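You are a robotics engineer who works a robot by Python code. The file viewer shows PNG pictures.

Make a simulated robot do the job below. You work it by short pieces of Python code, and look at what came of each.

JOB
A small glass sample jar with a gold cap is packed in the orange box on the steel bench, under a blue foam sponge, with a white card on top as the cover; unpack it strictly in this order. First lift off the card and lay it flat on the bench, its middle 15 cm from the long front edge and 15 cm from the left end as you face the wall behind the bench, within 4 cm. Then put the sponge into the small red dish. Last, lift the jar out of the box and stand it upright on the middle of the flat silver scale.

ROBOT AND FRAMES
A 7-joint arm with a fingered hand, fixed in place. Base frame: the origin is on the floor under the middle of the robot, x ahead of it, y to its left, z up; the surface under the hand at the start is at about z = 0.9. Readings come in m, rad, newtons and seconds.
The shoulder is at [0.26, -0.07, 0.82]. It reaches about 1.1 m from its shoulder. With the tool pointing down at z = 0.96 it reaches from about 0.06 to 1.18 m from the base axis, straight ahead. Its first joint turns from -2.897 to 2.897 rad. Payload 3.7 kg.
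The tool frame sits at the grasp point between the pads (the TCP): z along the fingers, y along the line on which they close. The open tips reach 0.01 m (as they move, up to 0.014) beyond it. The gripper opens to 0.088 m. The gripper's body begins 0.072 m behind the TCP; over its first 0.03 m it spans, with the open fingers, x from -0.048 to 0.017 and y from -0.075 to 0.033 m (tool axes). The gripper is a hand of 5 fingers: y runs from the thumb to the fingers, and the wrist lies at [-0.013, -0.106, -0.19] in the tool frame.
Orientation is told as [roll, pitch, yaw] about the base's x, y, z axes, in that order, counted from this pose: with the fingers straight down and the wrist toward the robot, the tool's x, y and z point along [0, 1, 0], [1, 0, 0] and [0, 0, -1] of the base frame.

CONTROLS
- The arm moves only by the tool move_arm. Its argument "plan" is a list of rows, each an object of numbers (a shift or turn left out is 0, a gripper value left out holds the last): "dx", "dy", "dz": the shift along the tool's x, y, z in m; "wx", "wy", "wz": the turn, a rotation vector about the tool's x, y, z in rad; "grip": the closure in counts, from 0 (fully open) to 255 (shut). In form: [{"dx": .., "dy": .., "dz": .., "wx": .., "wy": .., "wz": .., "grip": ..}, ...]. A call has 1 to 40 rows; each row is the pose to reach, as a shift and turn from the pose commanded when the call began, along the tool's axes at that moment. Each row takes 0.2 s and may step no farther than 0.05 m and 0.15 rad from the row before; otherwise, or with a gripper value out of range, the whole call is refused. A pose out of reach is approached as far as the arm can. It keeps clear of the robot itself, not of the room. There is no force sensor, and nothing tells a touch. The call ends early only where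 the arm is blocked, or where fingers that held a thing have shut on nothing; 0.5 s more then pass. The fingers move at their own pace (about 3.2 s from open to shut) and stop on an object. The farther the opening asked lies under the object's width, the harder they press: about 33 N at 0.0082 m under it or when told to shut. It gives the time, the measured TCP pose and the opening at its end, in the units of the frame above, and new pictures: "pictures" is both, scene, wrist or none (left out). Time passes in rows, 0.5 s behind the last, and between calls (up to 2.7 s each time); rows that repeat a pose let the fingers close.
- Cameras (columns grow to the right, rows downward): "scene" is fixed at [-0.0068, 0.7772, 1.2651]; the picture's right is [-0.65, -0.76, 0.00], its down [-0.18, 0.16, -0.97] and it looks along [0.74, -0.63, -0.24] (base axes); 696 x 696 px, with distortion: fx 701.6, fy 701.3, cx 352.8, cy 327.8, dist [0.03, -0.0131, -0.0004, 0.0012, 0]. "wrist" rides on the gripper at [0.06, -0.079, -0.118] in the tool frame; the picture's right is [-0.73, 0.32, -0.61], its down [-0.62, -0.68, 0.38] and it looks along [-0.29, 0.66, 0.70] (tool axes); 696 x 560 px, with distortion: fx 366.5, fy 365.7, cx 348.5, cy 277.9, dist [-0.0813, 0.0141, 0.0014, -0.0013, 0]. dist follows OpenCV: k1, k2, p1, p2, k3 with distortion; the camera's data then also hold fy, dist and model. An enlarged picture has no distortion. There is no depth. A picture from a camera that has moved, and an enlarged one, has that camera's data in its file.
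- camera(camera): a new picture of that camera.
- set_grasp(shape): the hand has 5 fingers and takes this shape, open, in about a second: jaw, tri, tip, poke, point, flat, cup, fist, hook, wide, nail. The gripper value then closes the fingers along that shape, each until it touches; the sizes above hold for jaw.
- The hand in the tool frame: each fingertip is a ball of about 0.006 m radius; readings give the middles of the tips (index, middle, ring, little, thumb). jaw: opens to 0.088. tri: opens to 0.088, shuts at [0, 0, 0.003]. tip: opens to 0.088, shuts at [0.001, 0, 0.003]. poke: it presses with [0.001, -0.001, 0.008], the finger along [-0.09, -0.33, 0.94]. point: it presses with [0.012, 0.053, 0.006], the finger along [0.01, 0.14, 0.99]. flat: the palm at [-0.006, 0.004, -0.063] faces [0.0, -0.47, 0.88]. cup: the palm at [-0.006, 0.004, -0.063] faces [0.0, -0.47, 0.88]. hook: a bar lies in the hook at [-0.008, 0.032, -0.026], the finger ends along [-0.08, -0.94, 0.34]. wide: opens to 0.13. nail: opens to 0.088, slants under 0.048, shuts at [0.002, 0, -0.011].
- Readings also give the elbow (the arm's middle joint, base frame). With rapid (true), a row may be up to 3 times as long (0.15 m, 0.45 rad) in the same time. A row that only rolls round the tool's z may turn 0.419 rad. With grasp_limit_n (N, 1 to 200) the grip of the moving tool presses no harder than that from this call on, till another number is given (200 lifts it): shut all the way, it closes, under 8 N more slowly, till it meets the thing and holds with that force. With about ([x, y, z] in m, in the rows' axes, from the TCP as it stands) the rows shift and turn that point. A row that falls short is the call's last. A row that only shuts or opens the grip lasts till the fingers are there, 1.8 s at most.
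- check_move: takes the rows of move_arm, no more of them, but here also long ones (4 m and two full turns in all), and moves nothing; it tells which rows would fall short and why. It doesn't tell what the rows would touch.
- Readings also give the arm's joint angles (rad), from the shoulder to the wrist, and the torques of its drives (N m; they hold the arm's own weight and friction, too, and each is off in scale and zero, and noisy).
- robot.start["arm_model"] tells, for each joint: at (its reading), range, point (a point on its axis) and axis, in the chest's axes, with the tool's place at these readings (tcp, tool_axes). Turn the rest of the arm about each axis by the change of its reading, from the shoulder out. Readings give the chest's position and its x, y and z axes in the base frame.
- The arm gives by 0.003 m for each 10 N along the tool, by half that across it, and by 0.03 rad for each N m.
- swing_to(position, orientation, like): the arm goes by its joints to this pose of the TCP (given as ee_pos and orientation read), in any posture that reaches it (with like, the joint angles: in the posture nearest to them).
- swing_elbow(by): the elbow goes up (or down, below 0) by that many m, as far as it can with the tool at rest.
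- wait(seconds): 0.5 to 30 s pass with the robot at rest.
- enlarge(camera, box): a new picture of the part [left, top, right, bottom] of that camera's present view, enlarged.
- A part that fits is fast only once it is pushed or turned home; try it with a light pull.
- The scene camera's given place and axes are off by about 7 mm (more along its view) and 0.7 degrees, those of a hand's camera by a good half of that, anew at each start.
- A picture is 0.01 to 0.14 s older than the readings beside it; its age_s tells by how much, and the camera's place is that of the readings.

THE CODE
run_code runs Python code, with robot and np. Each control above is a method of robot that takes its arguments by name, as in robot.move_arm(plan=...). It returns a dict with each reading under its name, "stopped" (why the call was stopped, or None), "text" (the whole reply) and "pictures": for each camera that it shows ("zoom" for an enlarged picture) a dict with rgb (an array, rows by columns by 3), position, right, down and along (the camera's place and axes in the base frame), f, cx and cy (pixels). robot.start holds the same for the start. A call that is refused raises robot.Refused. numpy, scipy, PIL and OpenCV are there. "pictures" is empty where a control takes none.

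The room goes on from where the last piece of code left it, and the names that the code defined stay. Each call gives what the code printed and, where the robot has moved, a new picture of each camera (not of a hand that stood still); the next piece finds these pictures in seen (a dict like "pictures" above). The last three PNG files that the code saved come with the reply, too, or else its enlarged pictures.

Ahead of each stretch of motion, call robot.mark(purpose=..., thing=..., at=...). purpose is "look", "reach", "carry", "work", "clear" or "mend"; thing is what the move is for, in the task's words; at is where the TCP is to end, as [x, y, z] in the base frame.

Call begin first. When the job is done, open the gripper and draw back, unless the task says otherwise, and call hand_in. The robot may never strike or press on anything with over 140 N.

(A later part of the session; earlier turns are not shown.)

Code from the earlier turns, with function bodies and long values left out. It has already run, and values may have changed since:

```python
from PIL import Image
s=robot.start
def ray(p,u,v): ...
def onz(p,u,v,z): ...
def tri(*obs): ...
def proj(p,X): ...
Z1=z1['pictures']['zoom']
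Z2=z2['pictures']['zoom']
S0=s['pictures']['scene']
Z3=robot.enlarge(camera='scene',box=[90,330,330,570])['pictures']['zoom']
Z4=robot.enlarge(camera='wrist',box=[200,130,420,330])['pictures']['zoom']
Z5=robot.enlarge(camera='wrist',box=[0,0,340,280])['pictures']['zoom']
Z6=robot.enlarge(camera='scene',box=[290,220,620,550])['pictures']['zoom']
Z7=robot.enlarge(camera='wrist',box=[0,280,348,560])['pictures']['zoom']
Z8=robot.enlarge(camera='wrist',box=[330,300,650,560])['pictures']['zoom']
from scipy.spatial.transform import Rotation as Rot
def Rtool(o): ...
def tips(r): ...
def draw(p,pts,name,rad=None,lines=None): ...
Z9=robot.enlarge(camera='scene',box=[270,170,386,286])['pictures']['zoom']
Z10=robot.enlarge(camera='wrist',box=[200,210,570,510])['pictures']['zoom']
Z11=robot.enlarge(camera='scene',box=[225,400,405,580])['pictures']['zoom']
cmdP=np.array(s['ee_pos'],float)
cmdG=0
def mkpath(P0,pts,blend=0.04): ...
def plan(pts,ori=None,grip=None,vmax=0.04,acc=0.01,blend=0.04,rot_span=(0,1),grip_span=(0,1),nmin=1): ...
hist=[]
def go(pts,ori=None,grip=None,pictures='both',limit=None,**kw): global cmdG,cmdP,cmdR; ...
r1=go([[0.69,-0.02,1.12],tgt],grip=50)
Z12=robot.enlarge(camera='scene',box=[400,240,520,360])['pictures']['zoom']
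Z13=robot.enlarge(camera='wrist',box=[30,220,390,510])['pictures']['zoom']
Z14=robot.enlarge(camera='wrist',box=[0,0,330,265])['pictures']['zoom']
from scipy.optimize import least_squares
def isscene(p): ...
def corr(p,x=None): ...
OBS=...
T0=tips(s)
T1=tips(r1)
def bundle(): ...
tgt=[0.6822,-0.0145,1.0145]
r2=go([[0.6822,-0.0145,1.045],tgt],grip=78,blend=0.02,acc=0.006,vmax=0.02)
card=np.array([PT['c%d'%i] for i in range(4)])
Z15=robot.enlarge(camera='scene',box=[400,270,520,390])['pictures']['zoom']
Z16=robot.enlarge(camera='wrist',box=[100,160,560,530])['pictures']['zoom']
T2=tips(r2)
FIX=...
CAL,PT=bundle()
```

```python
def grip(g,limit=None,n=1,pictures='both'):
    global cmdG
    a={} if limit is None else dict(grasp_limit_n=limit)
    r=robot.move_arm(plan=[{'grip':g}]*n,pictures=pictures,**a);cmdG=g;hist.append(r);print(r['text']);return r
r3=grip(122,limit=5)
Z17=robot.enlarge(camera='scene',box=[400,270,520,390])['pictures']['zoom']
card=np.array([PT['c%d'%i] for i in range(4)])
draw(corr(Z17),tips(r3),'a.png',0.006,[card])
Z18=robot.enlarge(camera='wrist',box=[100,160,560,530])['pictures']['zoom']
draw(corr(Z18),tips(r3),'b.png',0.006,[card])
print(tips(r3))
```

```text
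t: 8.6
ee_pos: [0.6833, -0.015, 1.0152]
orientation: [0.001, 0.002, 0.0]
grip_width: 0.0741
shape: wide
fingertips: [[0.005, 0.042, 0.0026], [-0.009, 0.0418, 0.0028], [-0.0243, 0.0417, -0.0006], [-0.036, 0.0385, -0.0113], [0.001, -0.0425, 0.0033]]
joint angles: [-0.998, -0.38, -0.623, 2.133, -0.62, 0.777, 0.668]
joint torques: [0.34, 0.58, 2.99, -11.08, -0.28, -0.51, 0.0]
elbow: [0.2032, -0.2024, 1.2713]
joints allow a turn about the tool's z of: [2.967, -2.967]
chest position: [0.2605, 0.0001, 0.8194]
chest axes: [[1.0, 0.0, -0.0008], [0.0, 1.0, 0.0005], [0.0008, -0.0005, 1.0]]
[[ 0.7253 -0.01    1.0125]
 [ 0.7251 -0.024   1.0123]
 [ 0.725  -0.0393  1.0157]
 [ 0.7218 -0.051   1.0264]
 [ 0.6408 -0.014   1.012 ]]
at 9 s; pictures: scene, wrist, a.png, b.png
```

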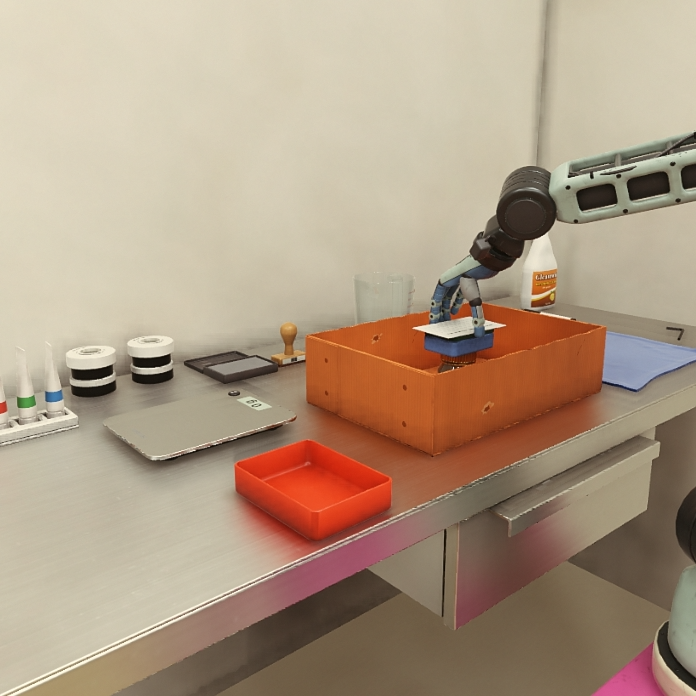

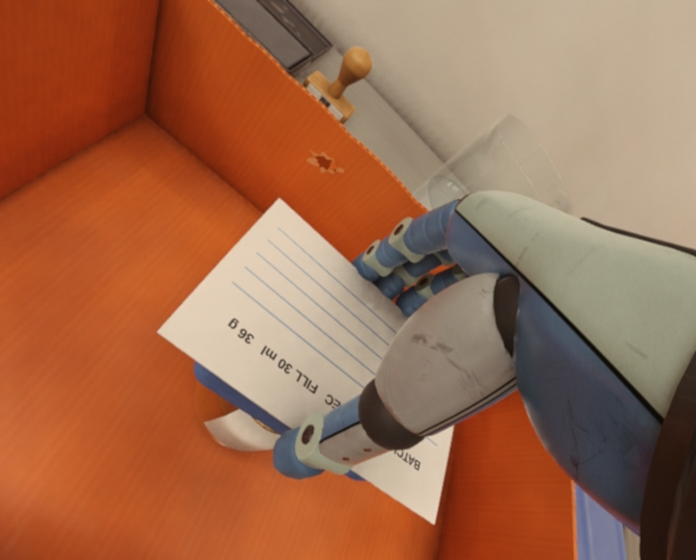

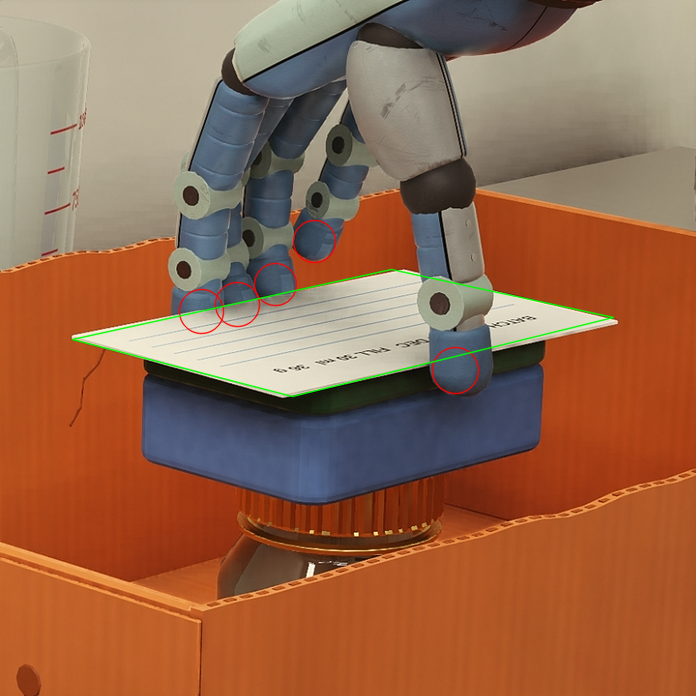

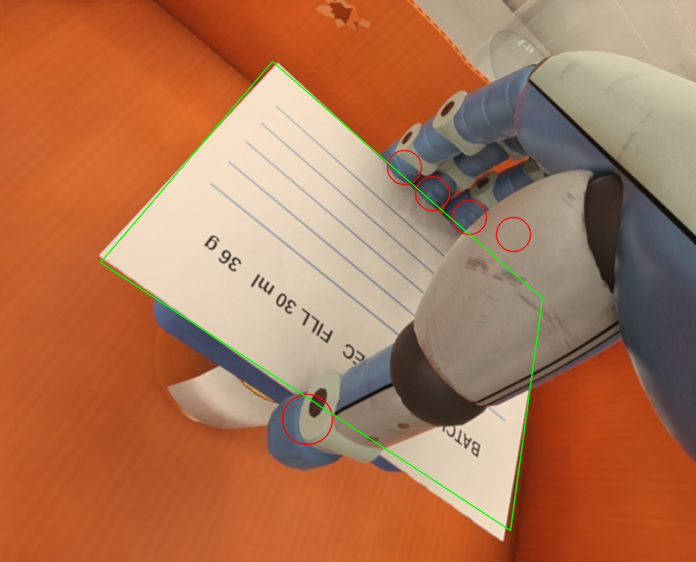

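```python
for z in (0.90,0.902):
    print('left end',[onz(corr(Z5),*a,z) for a in [(8,208),(250,129),(487,55)]])
    print('front wrist',[onz(corr(Z7),*a,z) for a in [(0,149),(280,300),(600,494)]])
    print('front scene',[onz(corr(Z11),*a,z) for a in [(140,694),(400,570),(696,441)]])
    print('box bottom',[onz(corr(Z6),*a,z) for a in [(37,387),(302,498),(655,362)]])
tgt=[0.6822,-0.0145,1.05]
robot.mark(purpose='carry',thing='white card',at=[0.62,0.575,0.912])
r4=go([tgt],acc=0.005,vmax=0.015)
Z19=robot.enlarge(camera='scene',box=[400,270,520,390])['pictures']['zoom']
Z20=robot.enlarge(camera='wrist',box=[100,160,560,530])['pictures']['zoom']
```

```text
left end [array([0.6618, 0.7193, 0.9   ]), array([0.8255, 0.7188, 0.9   ]), array([1.1198, 0.7148, 0.9   ])]
front wrist [array([0.4713, 0.5282, 0.9   ]), array([0.472 , 0.3985, 0.9   ]), array([0.4645, 0.1953, 0.9   ])]
front scene [array([0.4721, 0.4817, 0.9   ]), array([0.4745, 0.4029, 0.9   ]), array([0.4729, 0.3007, 0.9   ])]
box bottom [array([0.8119, 0.1754, 0.9   ]), array([0.5553, 0.1706, 0.9   ]), array([ 0.5526, -0.2168,  0.9   ])]
left end [array([0.6607, 0.7179, 0.902 ]), array([0.8235, 0.7173, 0.902 ]), array([1.1163, 0.7134, 0.902 ])]
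front wrist [array([0.4711, 0.5277, 0.902 ]), array([0.4718, 0.3987, 0.902 ]), array([0.4644, 0.1965, 0.902 ])]
front scene [array([0.4695, 0.4833, 0.902 ]), array([0.4719, 0.405 , 0.902 ]), array([0.4703, 0.3033, 0.902 ])]
box bottom [array([0.8075, 0.1787, 0.902 ]), array([0.5523, 0.1739, 0.902 ]), array([ 0.5496, -0.2114,  0.902 ])]
6 rows; cmd [ 0.6822 -0.0145  1.05  ]
t: 10.2
ee_pos: [0.6812, -0.0141, 1.0504]
orientation: [0.001, 0.002, 0.0]
grip_width: 0.0737
shape: wide
fingertips: [[0.005, 0.042, 0.0026], [-0.0092, 0.0417, 0.0036], [-0.0235, 0.0421, 0.0001], [-0.036, 0.0385, -0.0113], [-0.0001, -0.0429, 0.0023]]
joint angles: [-1.023, -0.398, -0.614, 2.056, -0.602, 0.867, 0.642]
joint torques: [0.37, 1.55, 3.33, -11.23, -0.25, -0.43, -0.03]
elbow: [0.2023, -0.2109, 1.2648]
joints allow a turn about the tool's z of: [2.618, -2.793]
chest position: [0.2605, 0.0001, 0.8194]
chest axes: [[1.0, 0.0, -0.0008], [0.0, 1.0, 0.0005], [0.0008, -0.0005, 1.0]]
at 10 s; pictures: scene, wrist, 029_zoom.png, 030_zoom.png
```

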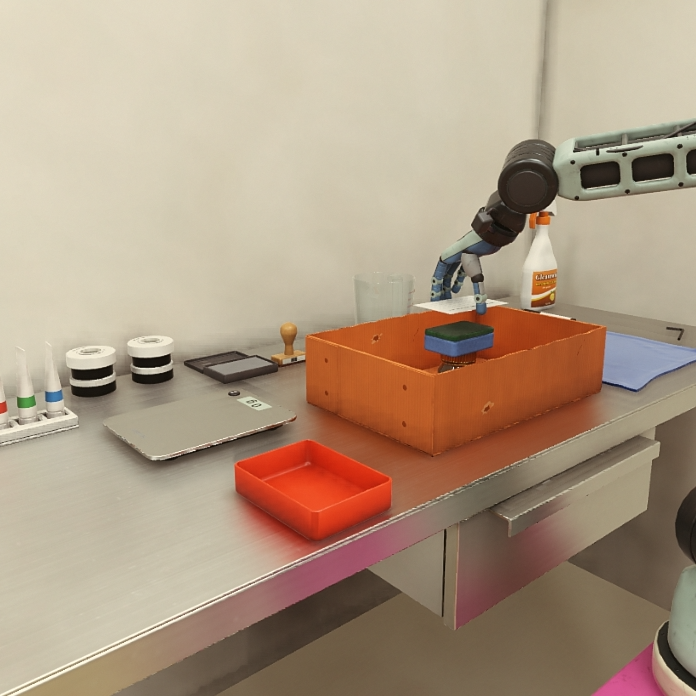

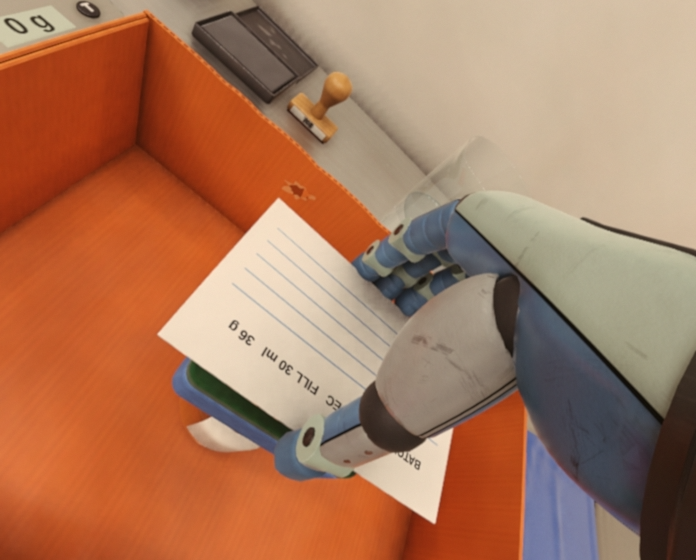

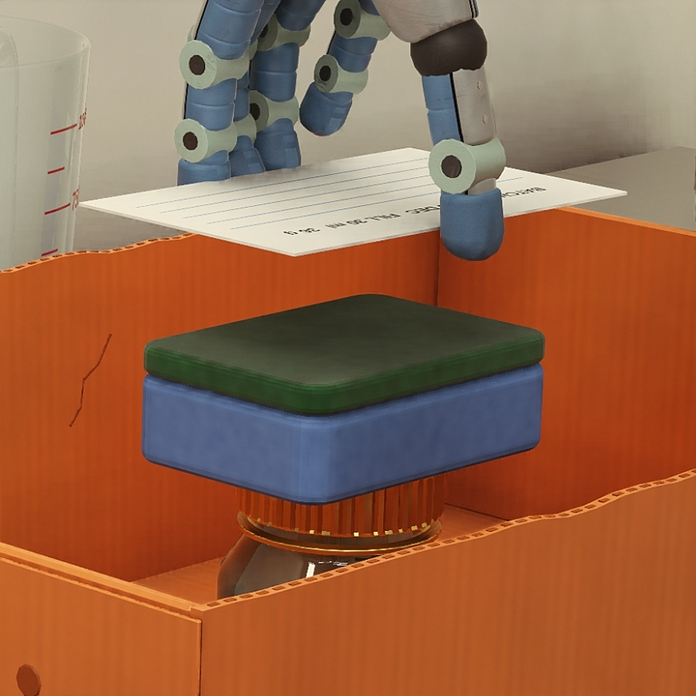

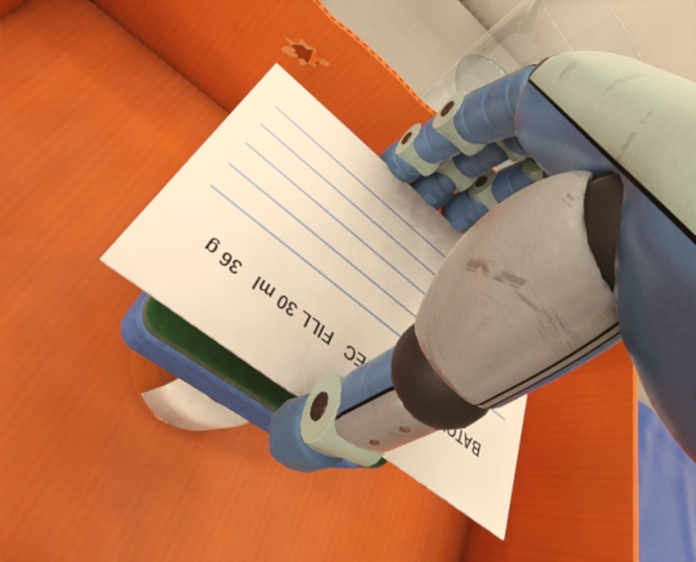

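```python
pts=[[0.66,0.2,1.07],[0.621,0.572,1.02],[0.621,0.572,0.925]]
rows,_,_=plan(pts,blend=0.09,acc=0.007)
ck=robot.check_move(plan=rows)['text'];print(ck)
if 'every row is in reach' in ck:
    robot.mark(purpose='carry',thing='white card',at=[0.621,0.572,0.912])
    r5=go(pts,blend=0.09,acc=0.007)
    Z21=robot.enlarge(camera='scene',box=[0,440,180,620])['pictures']['zoom']
    draw(corr(Z21),tips(r5),'a.png',0.006)
```

```text
every row is in reach
fingertips at the last pose, as now bent (base frame): [[0.662, 0.576, 0.923], [0.662, 0.562, 0.922], [0.662, 0.548, 0.926], [0.658, 0.535, 0.937], [0.577, 0.571, 0.923]]
23 rows; cmd [0.621 0.572 0.925]
t: 15.7
ee_pos: [0.6216, 0.5697, 0.9248]
orientation: [0.001, 0.002, 0.0]
grip_width: 0.0733
shape: wide
fingertips: [[0.005, 0.042, 0.0026], [-0.0092, 0.0417, 0.0036], [-0.0241, 0.0423, -0.0005], [-0.036, 0.0385, -0.0113], [0.0015, -0.044, 0.0033]]
joint angles: [-1.288, 0.529, -0.159, 1.356, -0.586, 1.059, 1.401]
joint torques: [0.23, -27.1, -1.15, -10.78, -0.54, -0.23, 0.02]
elbow: [0.3417, 0.1857, 1.1993]
joints allow a turn about the tool's z of: [1.222, -3.316]
chest position: [0.2604, 0.0009, 0.8194]
chest axes: [[1.0, 0.0, -0.0009], [0.0, 1.0, -0.0008], [0.0009, 0.0008, 1.0]]
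at 16 s; pictures: scene, wrist, a.png
```

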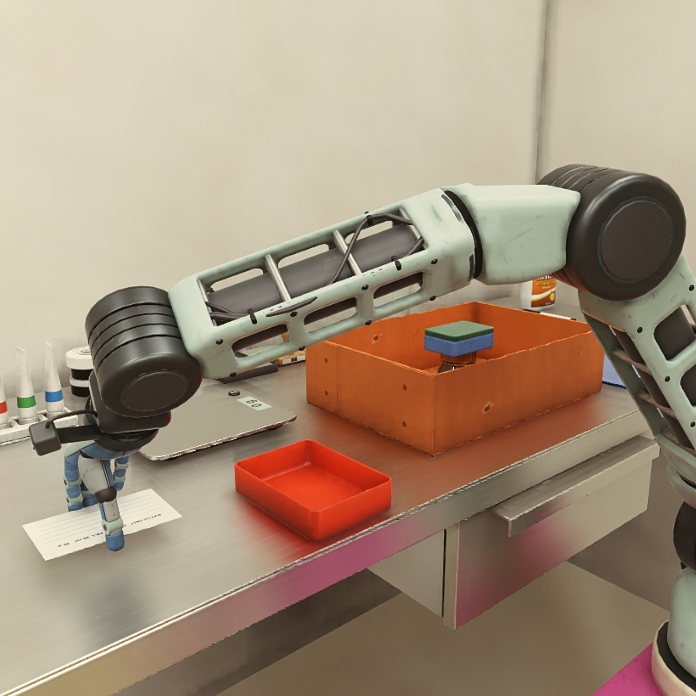

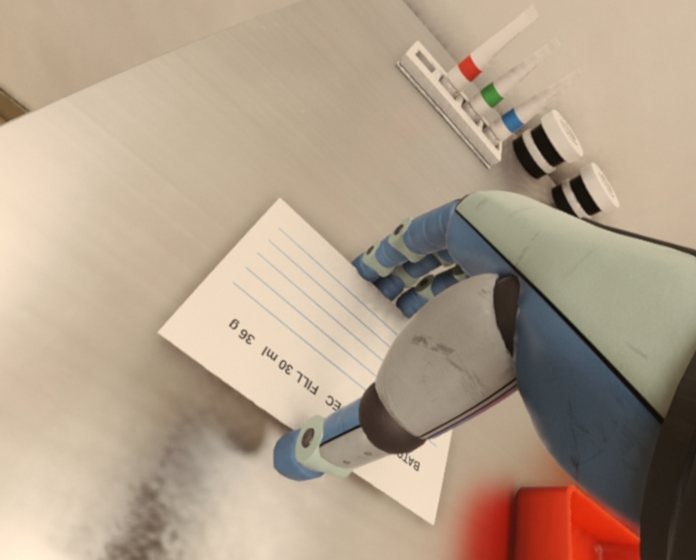

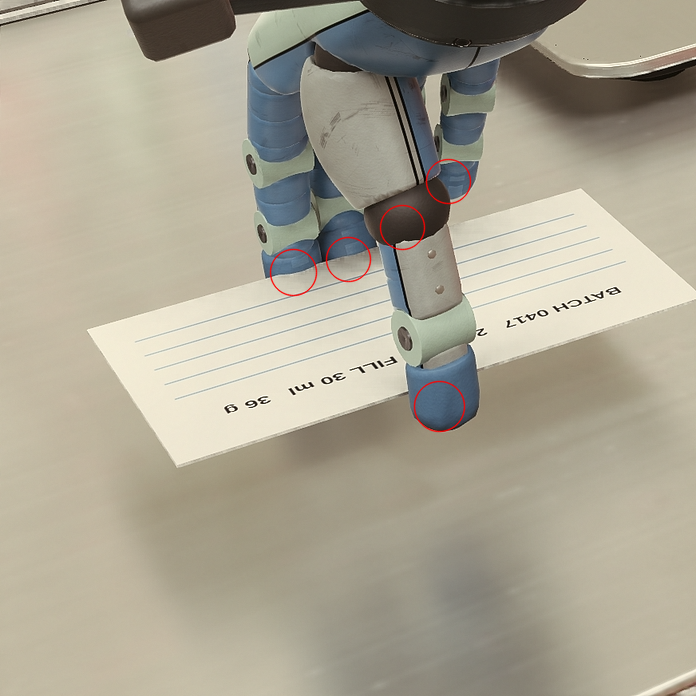

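```python
W5=r5['pictures']['wrist']
for z in (0.898,0.9,0.902):
    print(z,[onz(corr(W5),*a,z) for a in [(30,111),(150,62),(295,2)]], onz(corr(Z5),8,208,z))
print('rack',tri((corr(W5),488,169),(corr(Z5),591,314),(corr(S0),78,426)))
print('card',tri((corr(W5),158,333),(corr(Z21),177,466)),tri((corr(W5),279,198),(corr(Z21),87,329)),tri((corr(W5),433,524),(corr(r5['pictures']['scene']),182,516)))
```

```text
0.898 [array([0.6346, 0.7208, 0.898 ]), array([0.7006, 0.7191, 0.898 ]), array([0.8721, 0.7206, 0.898 ])] [0.663  0.7207 0.898 ]
0.9 [array([0.6333, 0.7195, 0.9   ]), array([0.6984, 0.7178, 0.9   ]), array([0.8675, 0.7193, 0.9   ])] [0.6618 0.7193 0.9   ]
0.902 [array([0.6321, 0.7182, 0.902 ]), array([0.6963, 0.7165, 0.902 ]), array([0.8629, 0.718 , 0.902 ])] [0.6607 0.7179 0.902 ]
rack (array([0.9366, 0.4776, 0.9006]), [0.0023, 0.0011, 0.0028])
card (array([0.5845, 0.6287, 0.9257]), [0.0003, 0.0003]) (array([0.6576, 0.6267, 0.9276]), [0.0005, 0.0005]) (array([0.5815, 0.5014, 0.9233]), [0.0004, 0.0004])
at 16 s; pictures: none, as the robot has not moved
```

```python
r6=go([[0.6215,0.575,0.9108]],acc=0.004,vmax=0.008)
robot.mark(purpose='clear',thing='white card',at=[0.6215,0.575,0.9108])
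r7=grip(76)
Z22=robot.enlarge(camera='scene',box=[0,440,200,640])['pictures']['zoom']
draw(corr(Z22),tips(r7),'a.png',0.006)
Z23=robot.enlarge(camera='scene',box=[400,290,520,410])['pictures']['zoom']
def rect(c,a,b,z,yaw=0):
    R=np.array([[np.cos(yaw),-np.sin(yaw)],[np.sin(yaw),np.cos(yaw)]])
    return np.array([np.r_[np.array(c)+R@[i*a/2,j*b/2],z] for i,j in [(-1,-1),(-1,1),(1,1),(1,-1)]])
draw(corr(Z23),[[0.682,-0.019,1.0135]],'b.png',None,[rect([0.682,-0.019],0.065,0.095,1.0135),rect([0.682,-0.019],0.065,0.095,0.9835)])
```

```text
4 rows; cmd [0.6215 0.575  0.9108]
t: 16.9
ee_pos: [0.622, 0.5737, 0.9119]
orientation: [-0.001, 0.002, 0.0]
grip_width: 0.0733
shape: wide
fingertips: [[0.005, 0.042, 0.0026], [-0.0092, 0.0417, 0.0036], [-0.0227, 0.0408, 0.0], [-0.036, 0.0385, -0.0113], [0.0008, -0.0434, 0.0035]]
joint angles: [-1.29, 0.543, -0.161, 1.367, -0.592, 1.04, 1.419]
joint torques: [0.5, -27.72, -1.39, -11.03, -0.53, -0.15, -0.03]
elbow: [0.3412, 0.196, 1.1971]
joints allow a turn about the tool's z of: [1.222, -3.316]
chest position: [0.2605, 0.001, 0.8194]
chest axes: [[1.0, 0.0, -0.0009], [0.0, 1.0, -0.0009], [0.0009, 0.0009, 1.0]]
t: 18.3
ee_pos: [0.622, 0.5737, 0.912]
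orientation: [-0.001, 0.002, 0.0]
grip_width: 0.0927
shape: wide
fingertips: [[0.0049, 0.0505, 0.0014], [-0.009, 0.0512, 0.0028], [-0.0234, 0.052, -0.0013], [-0.0363, 0.0491, -0.0169], [-0.0003, -0.0517, 0.0]]
joint angles: [-1.29, 0.543, -0.161, 1.367, -0.592, 1.04, 1.417]
joint torques: [0.41, -27.85, -1.07, -10.89, -0.52, -0.16, 0.02]
elbow: [0.3412, 0.196, 1.1971]
joints allow a turn about the tool's z of: [1.222, -3.316]
chest position: [0.2605, 0.001, 0.8194]
chest axes: [[1.0, 0.0, -0.0009], [0.0, 1.0, -0.0009], [0.0009, 0.0009, 1.0]]
at 18 s; pictures: scene, wrist, a.png, b.png
```

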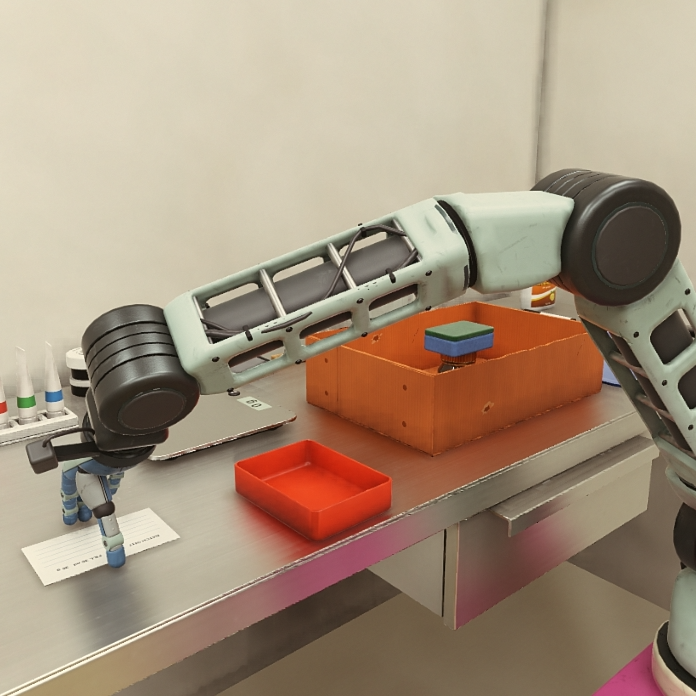

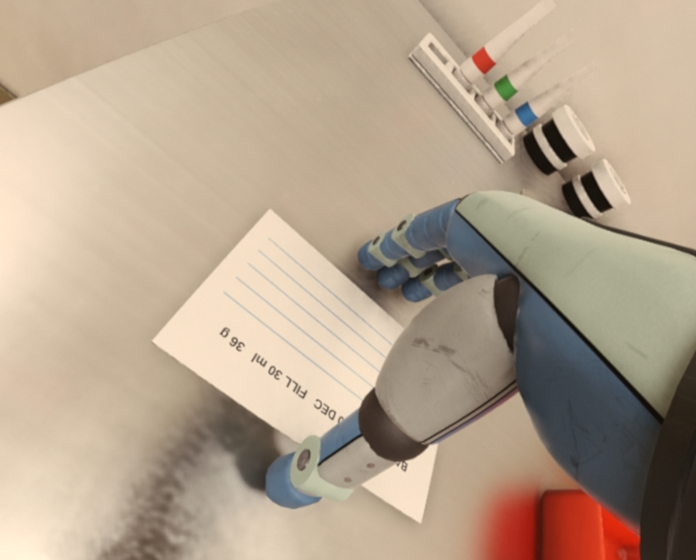

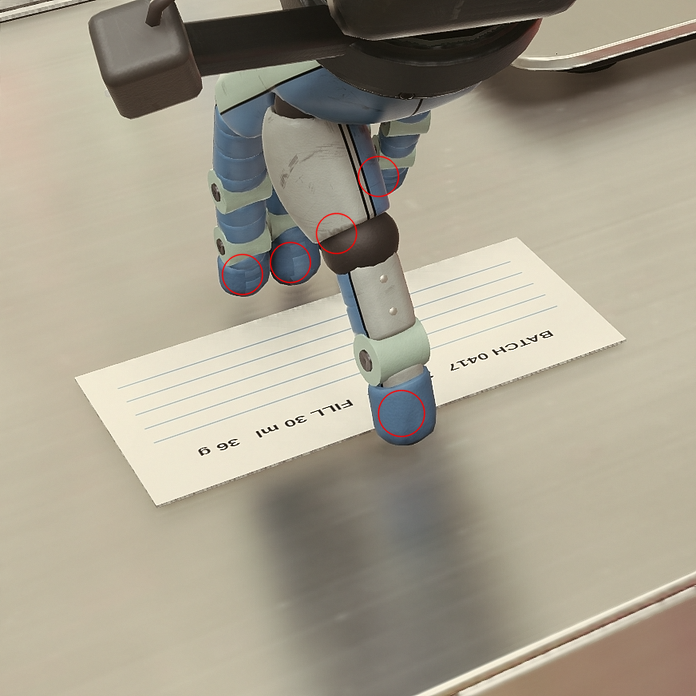

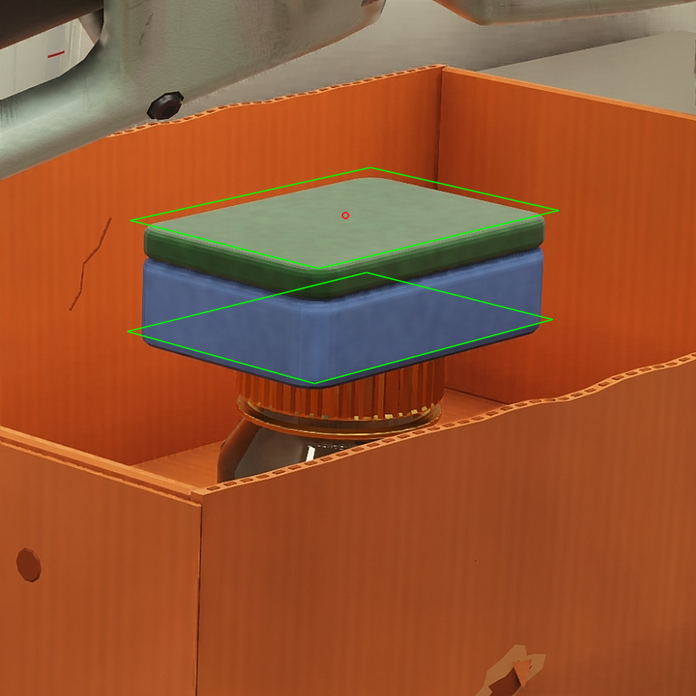

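```python
W7=r7['pictures']['wrist']
cc=[tri((corr(W7),*a),(corr(Z22),*b))[0] for a,b in [((152,341),(157,505)),((270,208),(75,377)),((421,523),(626,340))]]
print(cc,(cc[1]+cc[2])/2)
# dish rim (outer edge points) in the scene and first wrist view
for z in (0.936,0.938,0.94):
    print(z,'scene far',onz(corr(Z11),170,198,z)[0],'near',onz(corr(Z11),500,372,z)[0],'left',onz(corr(Z11),180,340,z)[1],'right',onz(corr(Z11),480,224,z)[1])
    print(z,'wrist far',onz(corr(Z7),540,72,z)[0],'near',onz(corr(Z7),380,312,z)[0],'left',onz(corr(Z7),380,128,z)[1],'right',onz(corr(Z7),553,235,z)[1])
D=[rect([0.5565,0.3605],0.152,0.114,0.938)]
draw(corr(Z11),[[0.5565,0.3605,0.904]],'a.png',None,D)
draw(corr(Z7),[[0.5565,0.3605,0.904]],'b.png',None,D)
SP=[rect([0.682,-0.019],0.064,0.095,1.0125),rect([0.682,-0.019],0.064,0.095,0.981)]
draw(corr(Z20),[[0.682,-0.019,1.0135]],'c.png',None,SP)
```

```text
[array([0.5844, 0.6318, 0.9029]), array([0.6584, 0.63  , 0.904 ]), array([0.5817, 0.5042, 0.9015])] [0.6201 0.5671 0.9028]
0.936 scene far 0.6324997099920556 near 0.4851145428137269 left 0.4141286185926048 right 0.305738562602655
0.936 wrist far 0.6321080395694283 near 0.4826934770318873 left 0.41384588434308317 right 0.30362423733328303
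0.938 scene far 0.6286787823314727 near 0.48218016566712374 left 0.4163344858228725 right 0.3085964171508319
0.938 wrist far 0.6309947239407285 near 0.4824076451219666 left 0.41396197808913193 right 0.30435075764558234
0.94 scene far 0.6248578546708894 near 0.4792457885205204 left 0.4185403530531404 right 0.31145427169900897
0.94 wrist far 0.6298814083120288 near 0.48212181321204584 left 0.4140780718351807 right 0.30507727795788164
at 18 s; pictures: a.png, b.png, c.png
```

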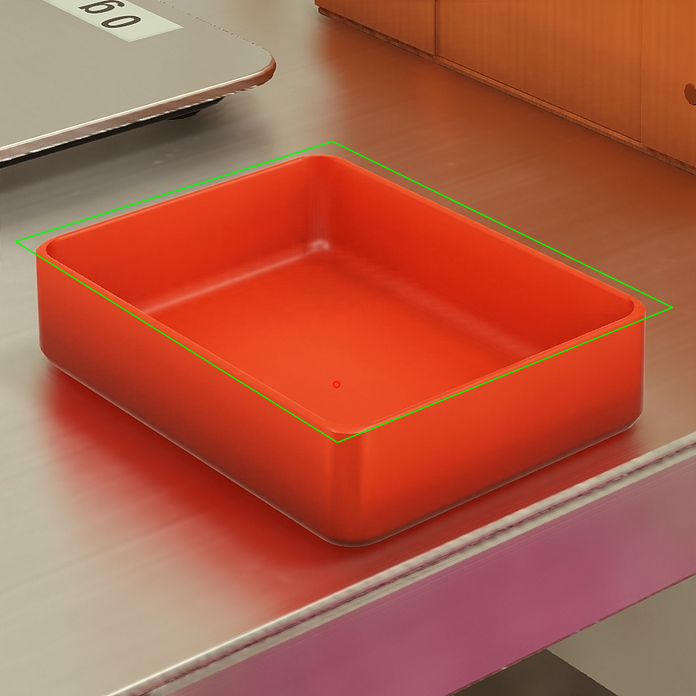

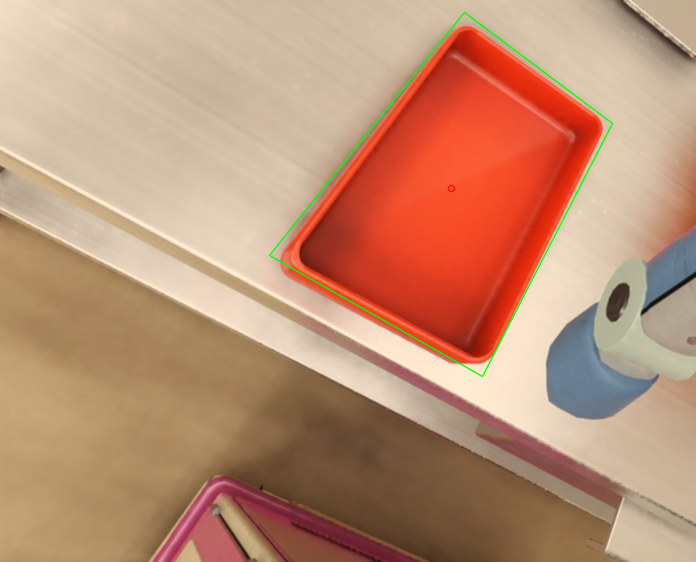

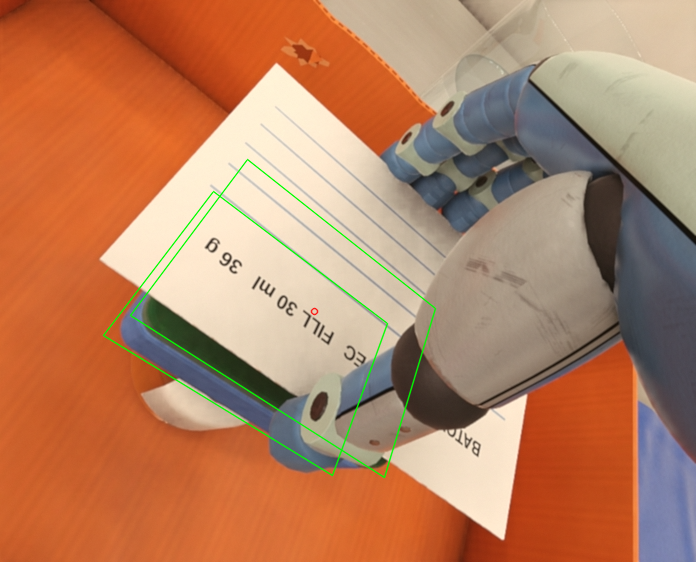

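```python
tgt=[0.6815,-0.0155,0.998]
pts=[[0.6215,0.575,1.03],[0.66,0.22,1.075],[0.6815,-0.0155,1.075],tgt]
rows,_,_=plan(pts,blend=0.07,acc=0.007)
ck=robot.check_move(plan=rows)['text'];print(ck)
if 'every row is in reach' in ck:
    robot.mark(purpose='reach',thing='blue foam sponge',at=tgt)
    r8=go(pts,blend=0.07,acc=0.007)
    Z24=robot.enlarge(camera='scene',box=[400,280,520,400])['pictures']['zoom']
    draw(corr(Z24),tips(r8),'a.png',0.006,SP)
    Z25=robot.enlarge(camera='wrist',box=[100,160,560,530])['pictures']['zoom']
    draw(corr(Z25),tips(r8),'b.png',0.006,SP)
```

```text
every row is in reach
fingertips at the last pose, as now bent (base frame): [[0.732, -0.011, 0.998], [0.732, -0.025, 0.996], [0.733, -0.039, 1.0], [0.73, -0.053, 1.016], [0.629, -0.016, 0.999]]
25 rows; cmd [ 0.6815 -0.0155  0.998 ]
t: 24.5
ee_pos: [0.6817, -0.0159, 1.0002]
orientation: [0.001, 0.002, 0.0]
grip_width: 0.0916
shape: wide
fingertips: [[0.0049, 0.0505, 0.0014], [-0.009, 0.0512, 0.0028], [-0.0234, 0.052, -0.0013], [-0.0363, 0.0491, -0.0169], [-0.0003, -0.0517, 0.0]]
joint angles: [-0.976, -0.372, -0.621, 2.168, -0.625, 0.733, 0.675]
joint torques: [0.72, 0.57, 2.58, -10.9, -0.35, -0.49, 0.04]
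elbow: [0.2044, -0.195, 1.2674]
joints allow a turn about the tool's z of: [2.967, -2.967]
chest position: [0.2608, -0.0, 0.8185]
chest axes: [[1.0, 0.0, -0.0008], [0.0, 1.0, 0.0005], [0.0008, -0.0005, 1.0]]
at 25 s; pictures: scene, wrist, a.png, b.png
```

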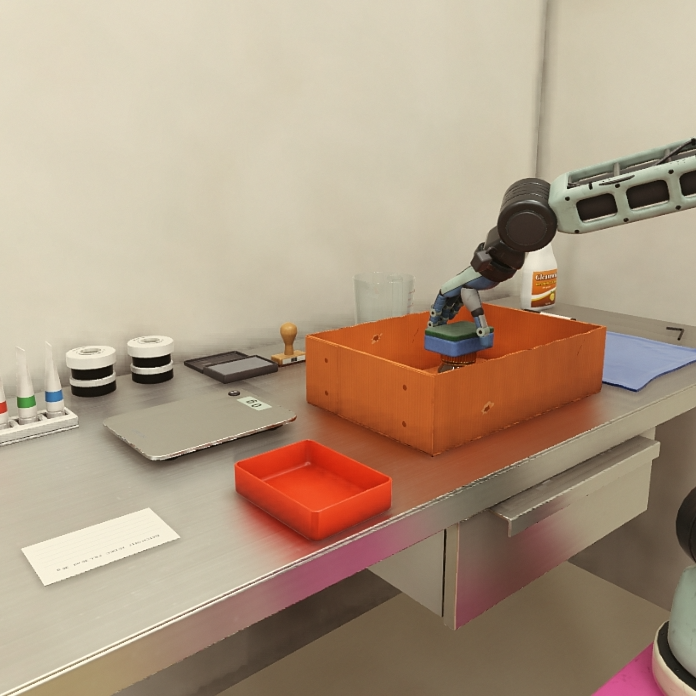

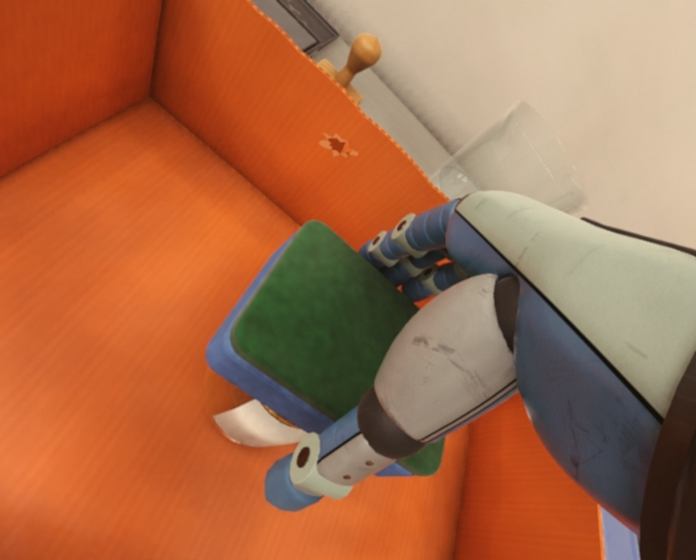

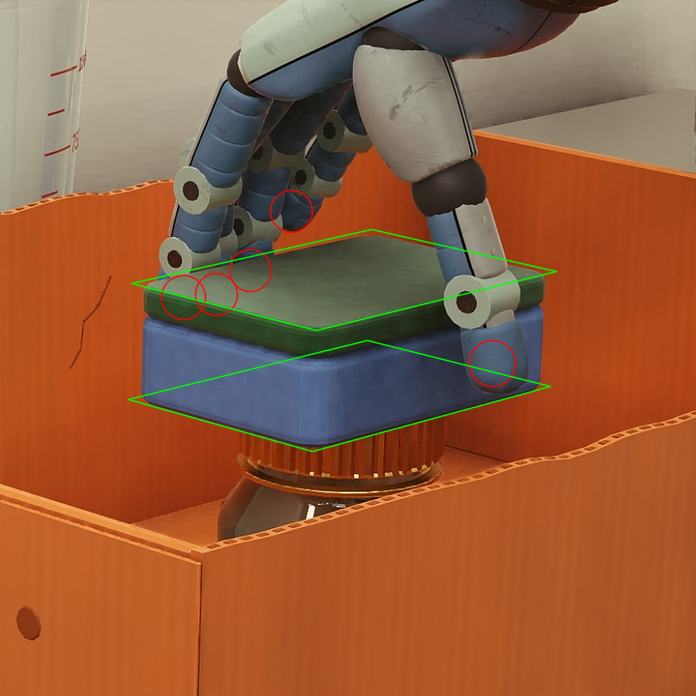

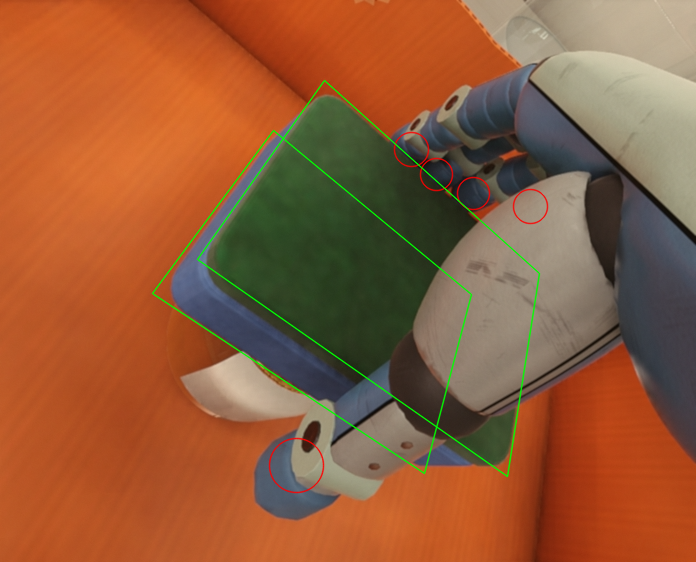

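```python
r9=grip(148,limit=6)
Z26=robot.enlarge(camera='scene',box=[400,280,520,400])['pictures']['zoom']
draw(corr(Z26),tips(r9),'a.png',0.006,SP)
Z27=robot.enlarge(camera='wrist',box=[100,160,560,530])['pictures']['zoom']
draw(corr(Z27),tips(r9),'b.png',0.006,SP)
```

```text
t: 26.0
ee_pos: [0.6817, -0.0158, 0.9998]
orientation: [0.001, 0.002, 0.0]
grip_width: 0.0513
shape: wide
fingertips: [[0.0054, 0.0313, 0.0035], [-0.0082, 0.0312, 0.0028], [-0.0233, 0.0294, 0.0], [-0.0363, 0.0287, -0.0106], [0.0009, -0.0315, 0.0027]]
joint angles: [-0.976, -0.37, -0.621, 2.169, -0.625, 0.731, 0.677]
joint torques: [0.27, 0.38, 2.69, -11.14, -0.17, -0.46, -0.01]
elbow: [0.2036, -0.199, 1.2678]
joints allow a turn about the tool's z of: [2.967, -2.967]
chest position: [0.2608, -0.0, 0.8185]
chest axes: [[1.0, 0.0, -0.0008], [0.0, 1.0, 0.0005], [0.0008, -0.0005, 1.0]]
at 26 s; pictures: scene, wrist, a.png, b.png
```

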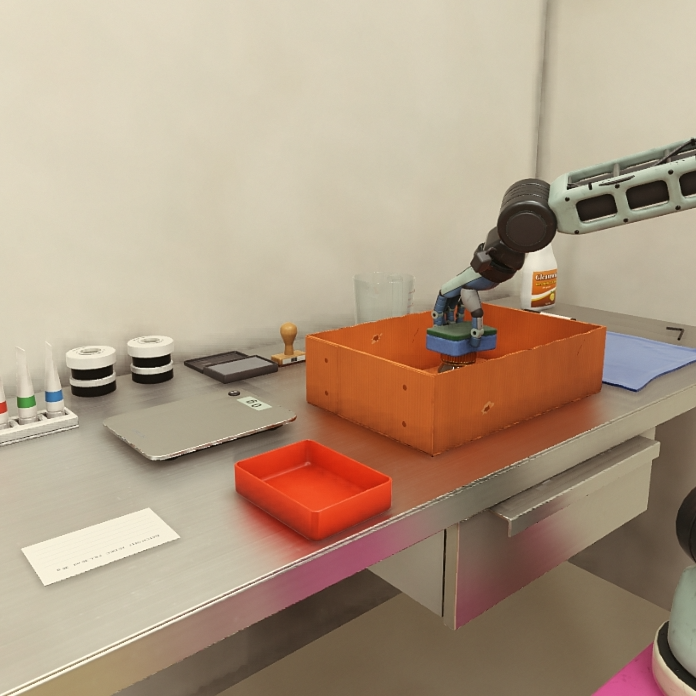

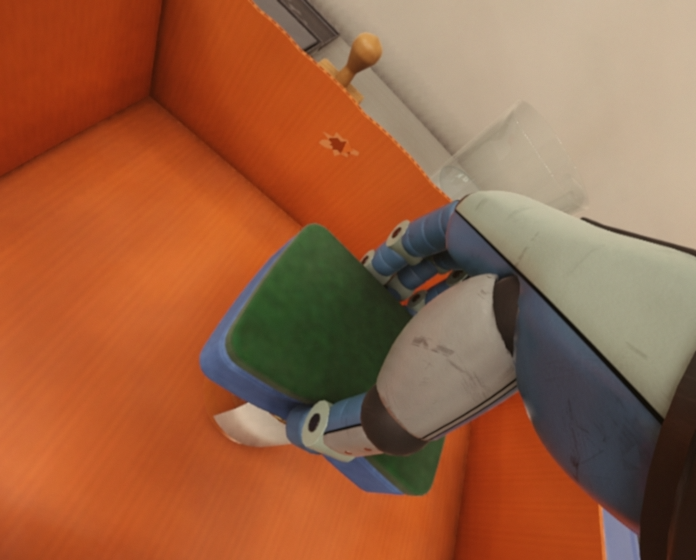

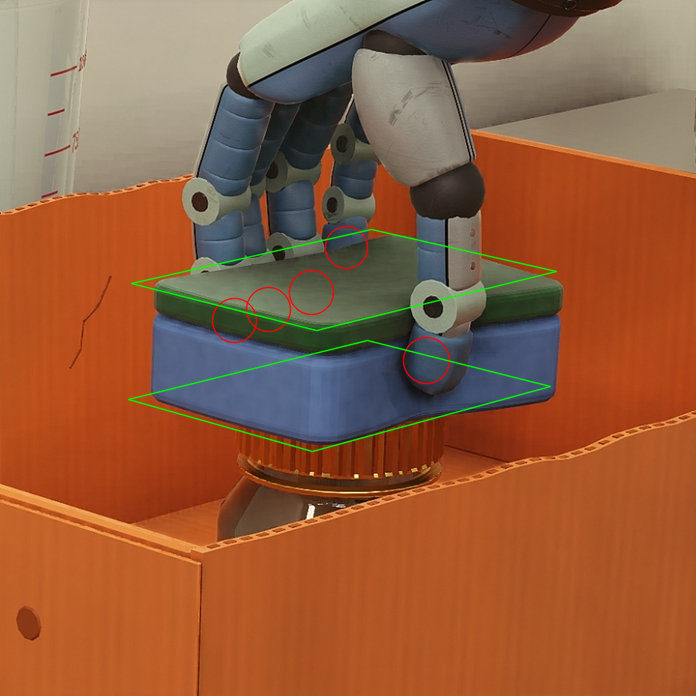

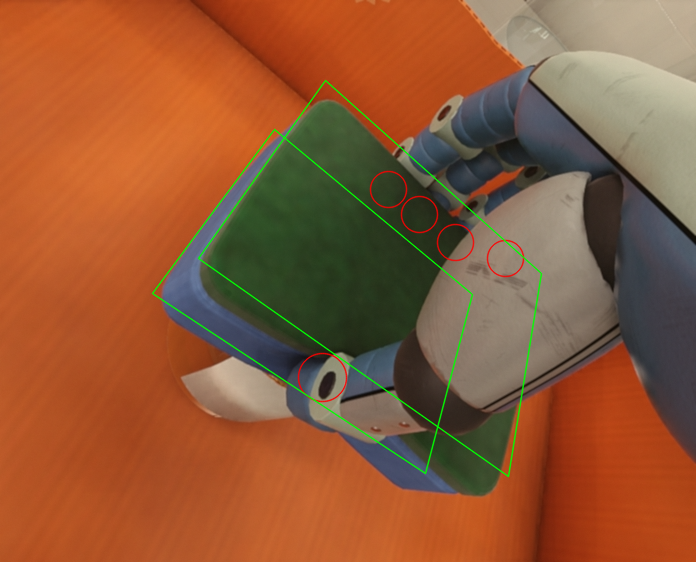

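```python
pts=[[0.6815,-0.0155,1.08],[0.559,0.363,1.08],[0.559,0.363,0.966]]
rows,_,_=plan(pts,blend=0.06,acc=0.007)
ck=robot.check_move(plan=rows)['text'];print(ck)
if 'every row is in reach' in ck:
    robot.mark(purpose='carry',thing='blue foam sponge',at=[0.559,0.363,0.923])
    r10=go(pts,blend=0.06,acc=0.007)
    e=np.array(r10['ee_pos'])-np.array(r9['ee_pos'])
    D=[rect([0.558,0.359],0.148,0.11,0.936)]
    Z28=robot.enlarge(camera='scene',box=[220,370,410,560])['pictures']['zoom']
    draw(corr(Z28),tips(r10),'a.png',0.006,[q+e for q in SP]+D)
    Z29=robot.enlarge(camera='wrist',box=[60,160,560,560])['pictures']['zoom']
    draw(corr(Z29),tips(r10),'b.png',0.006,[q+e for q in SP]+D)
    Z30=robot.enlarge(camera='scene',box=[400,290,520,410])['pictures']['zoom']
    Image.fromarray(Z30['rgb']).save('c.png')
```

```text
every row is in reach
fingertips at the last pose, as now bent (base frame): [[0.589, 0.367, 0.964], [0.589, 0.353, 0.964], [0.586, 0.339, 0.966], [0.587, 0.326, 0.977], [0.525, 0.363, 0.964]]
20 rows; cmd [0.559 0.363 0.966]
t: 30.5
ee_pos: [0.5574, 0.3632, 0.9661]
orientation: [0.001, 0.002, 0.0]
grip_width: 0.0526
shape: wide
fingertips: [[0.0054, 0.0313, 0.0035], [-0.0095, 0.0298, 0.0027], [-0.0241, 0.0272, 0.0013], [-0.036, 0.0282, -0.01], [0.0003, -0.0359, 0.0025]]
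joint angles: [-1.129, 0.051, 0.014, 1.929, -0.712, 0.993, 1.494]
joint torques: [-0.08, -14.13, -0.01, -10.74, -0.52, -0.07, 0.0]
elbow: [0.2865, -0.0084, 1.2857]
joints allow a turn about the tool's z of: [2.094, -0.873]
chest position: [0.2613, 0.0005, 0.8192]
chest axes: [[1.0, 0.0, -0.0008], [0.0, 1.0, -0.0003], [0.0008, 0.0003, 1.0]]
at 31 s; pictures: scene, wrist, a.png, b.png, c.png
```

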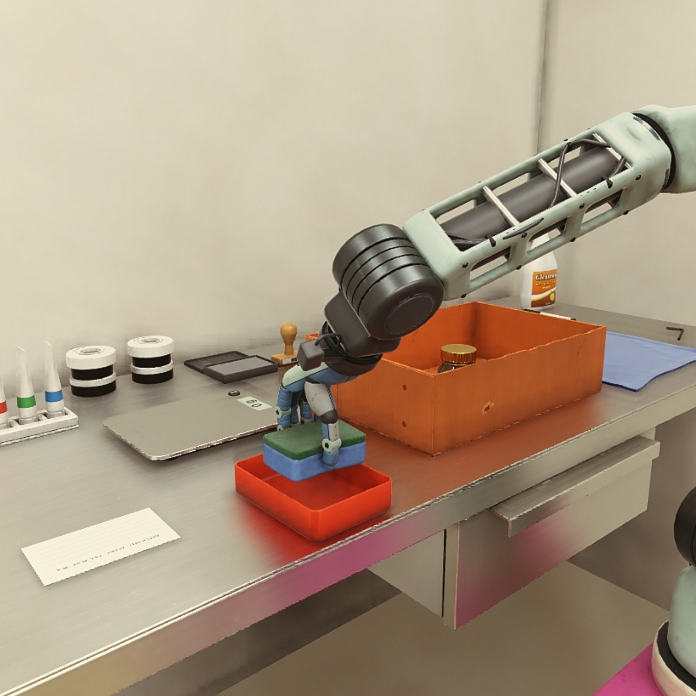

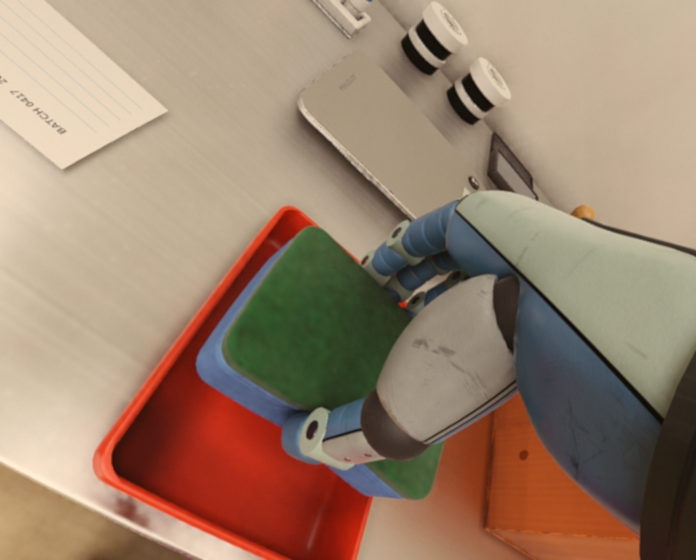

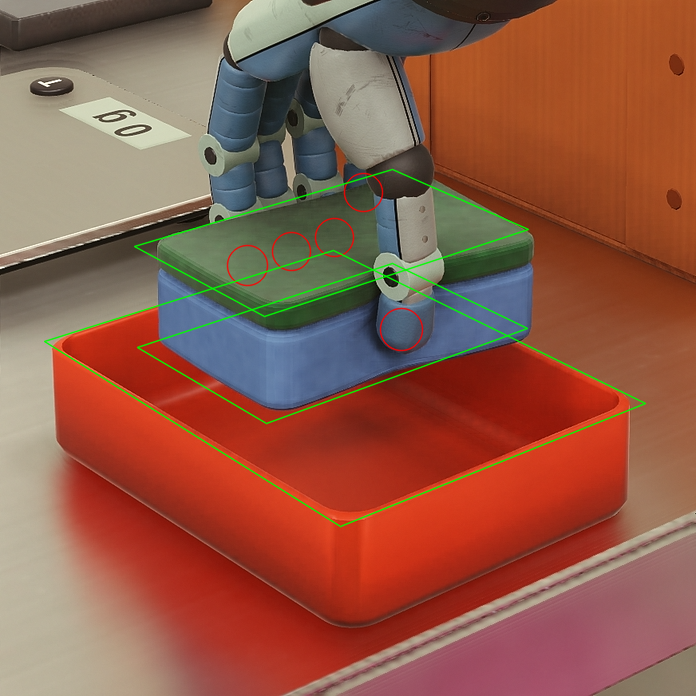

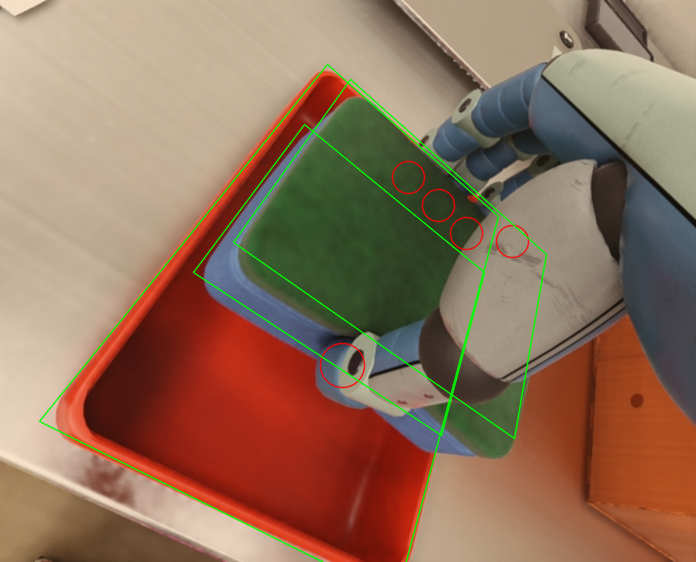

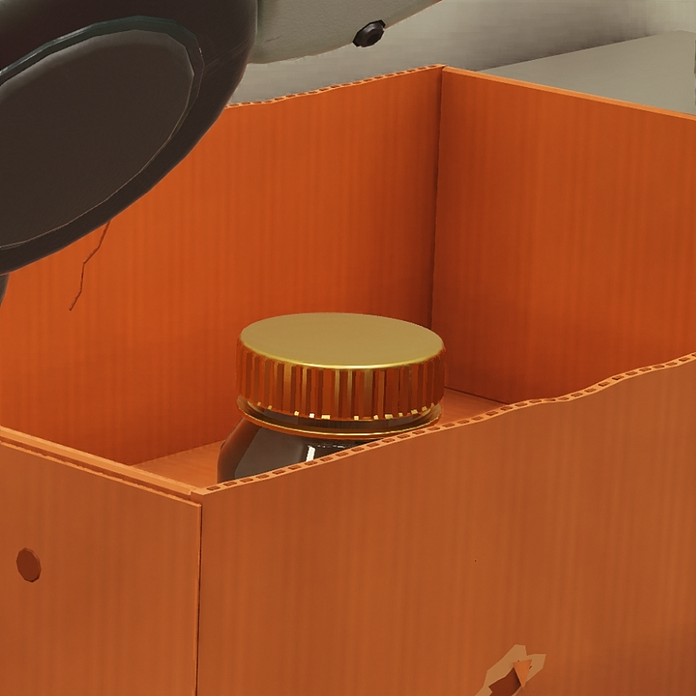

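```python
r11=go([[0.561,0.363,0.955],[0.561,0.363,0.9215]],ori=[0,0,0.04],rot_span=(0,0.35),blend=0.008,acc=0.004,vmax=0.01)
print(np.array(r11['ee_pos'])-cmdP)
if not r11['stopped']:
    robot.mark(purpose='clear',thing='blue foam sponge',at=[0.561,0.363,0.9215])
    r12=grip(88)
    Z31=robot.enlarge(camera='scene',box=[220,370,410,560])['pictures']['zoom']
    Image.fromarray(Z31['rgb']).save('a.png')
def circ(c,r,z): 
    t=np.linspace(0,2*np.pi,48,endpoint=False);return np.c_[c[0]+r*np.cos(t),c[1]+r*np.sin(t),np.full(48,z)]
J=[0.682,-0.019]
JL=[circ(J,0.027,0.981),circ(J,0.027,0.962),circ(J,0.031,0.948),circ(J,0.031,0.905)]
draw(corr(Z30),[[*J,0.981]],'b.png',None,JL)
draw(corr(Z2),[[*J,0.905]],'c.png',None,JL)
```

```text
7 rows; cmd [0.561  0.363  0.9215]
t: 32.6
ee_pos: [0.559, 0.3628, 0.9228]
orientation: [-0.002, 0.005, 0.036]
grip_width: 0.0526
shape: wide
fingertips: [[0.0054, 0.0313, 0.0035], [-0.0095, 0.0298, 0.0027], [-0.0241, 0.0272, 0.0013], [-0.036, 0.0282, -0.01], [0.0003, -0.0359, 0.0025]]
joint angles: [-1.121, 0.082, 0.014, 2.007, -0.761, 0.887, 1.545]
joint torques: [0.33, -14.31, 0.2, -10.2, -0.44, -0.05, 0.0]
elbow: [0.2952, 0.0051, 1.2786]
joints allow a turn about the tool's z of: [2.618, -0.698]
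chest position: [0.2613, 0.0005, 0.8192]
chest axes: [[1.0, 0.0, -0.0008], [0.0, 1.0, -0.0003], [0.0008, 0.0003, 1.0]]
[-0.002  -0.0002  0.0013]
t: 33.8
ee_pos: [0.559, 0.3627, 0.9227]
orientation: [-0.002, 0.005, 0.036]
grip_width: 0.0862
shape: wide
fingertips: [[0.0043, 0.0475, 0.0025], [-0.0095, 0.0481, 0.0027], [-0.0231, 0.0495, -0.0001], [-0.0348, 0.0444, -0.0139], [-0.0002, -0.0495, 0.0011]]
joint angles: [-1.121, 0.082, 0.014, 2.007, -0.763, 0.887, 1.545]
joint torques: [0.21, -14.61, 0.19, -10.33, -0.44, -0.06, 0.05]
elbow: [0.2952, 0.0051, 1.2786]
joints allow a turn about the tool's z of: [2.618, -0.698]
chest position: [0.2613, 0.0005, 0.8192]
chest axes: [[1.0, 0.0, -0.0008], [0.0, 1.0, -0.0003], [0.0008, 0.0003, 1.0]]
at 34 s; pictures: scene, wrist, a.png, b.png, c.png
```

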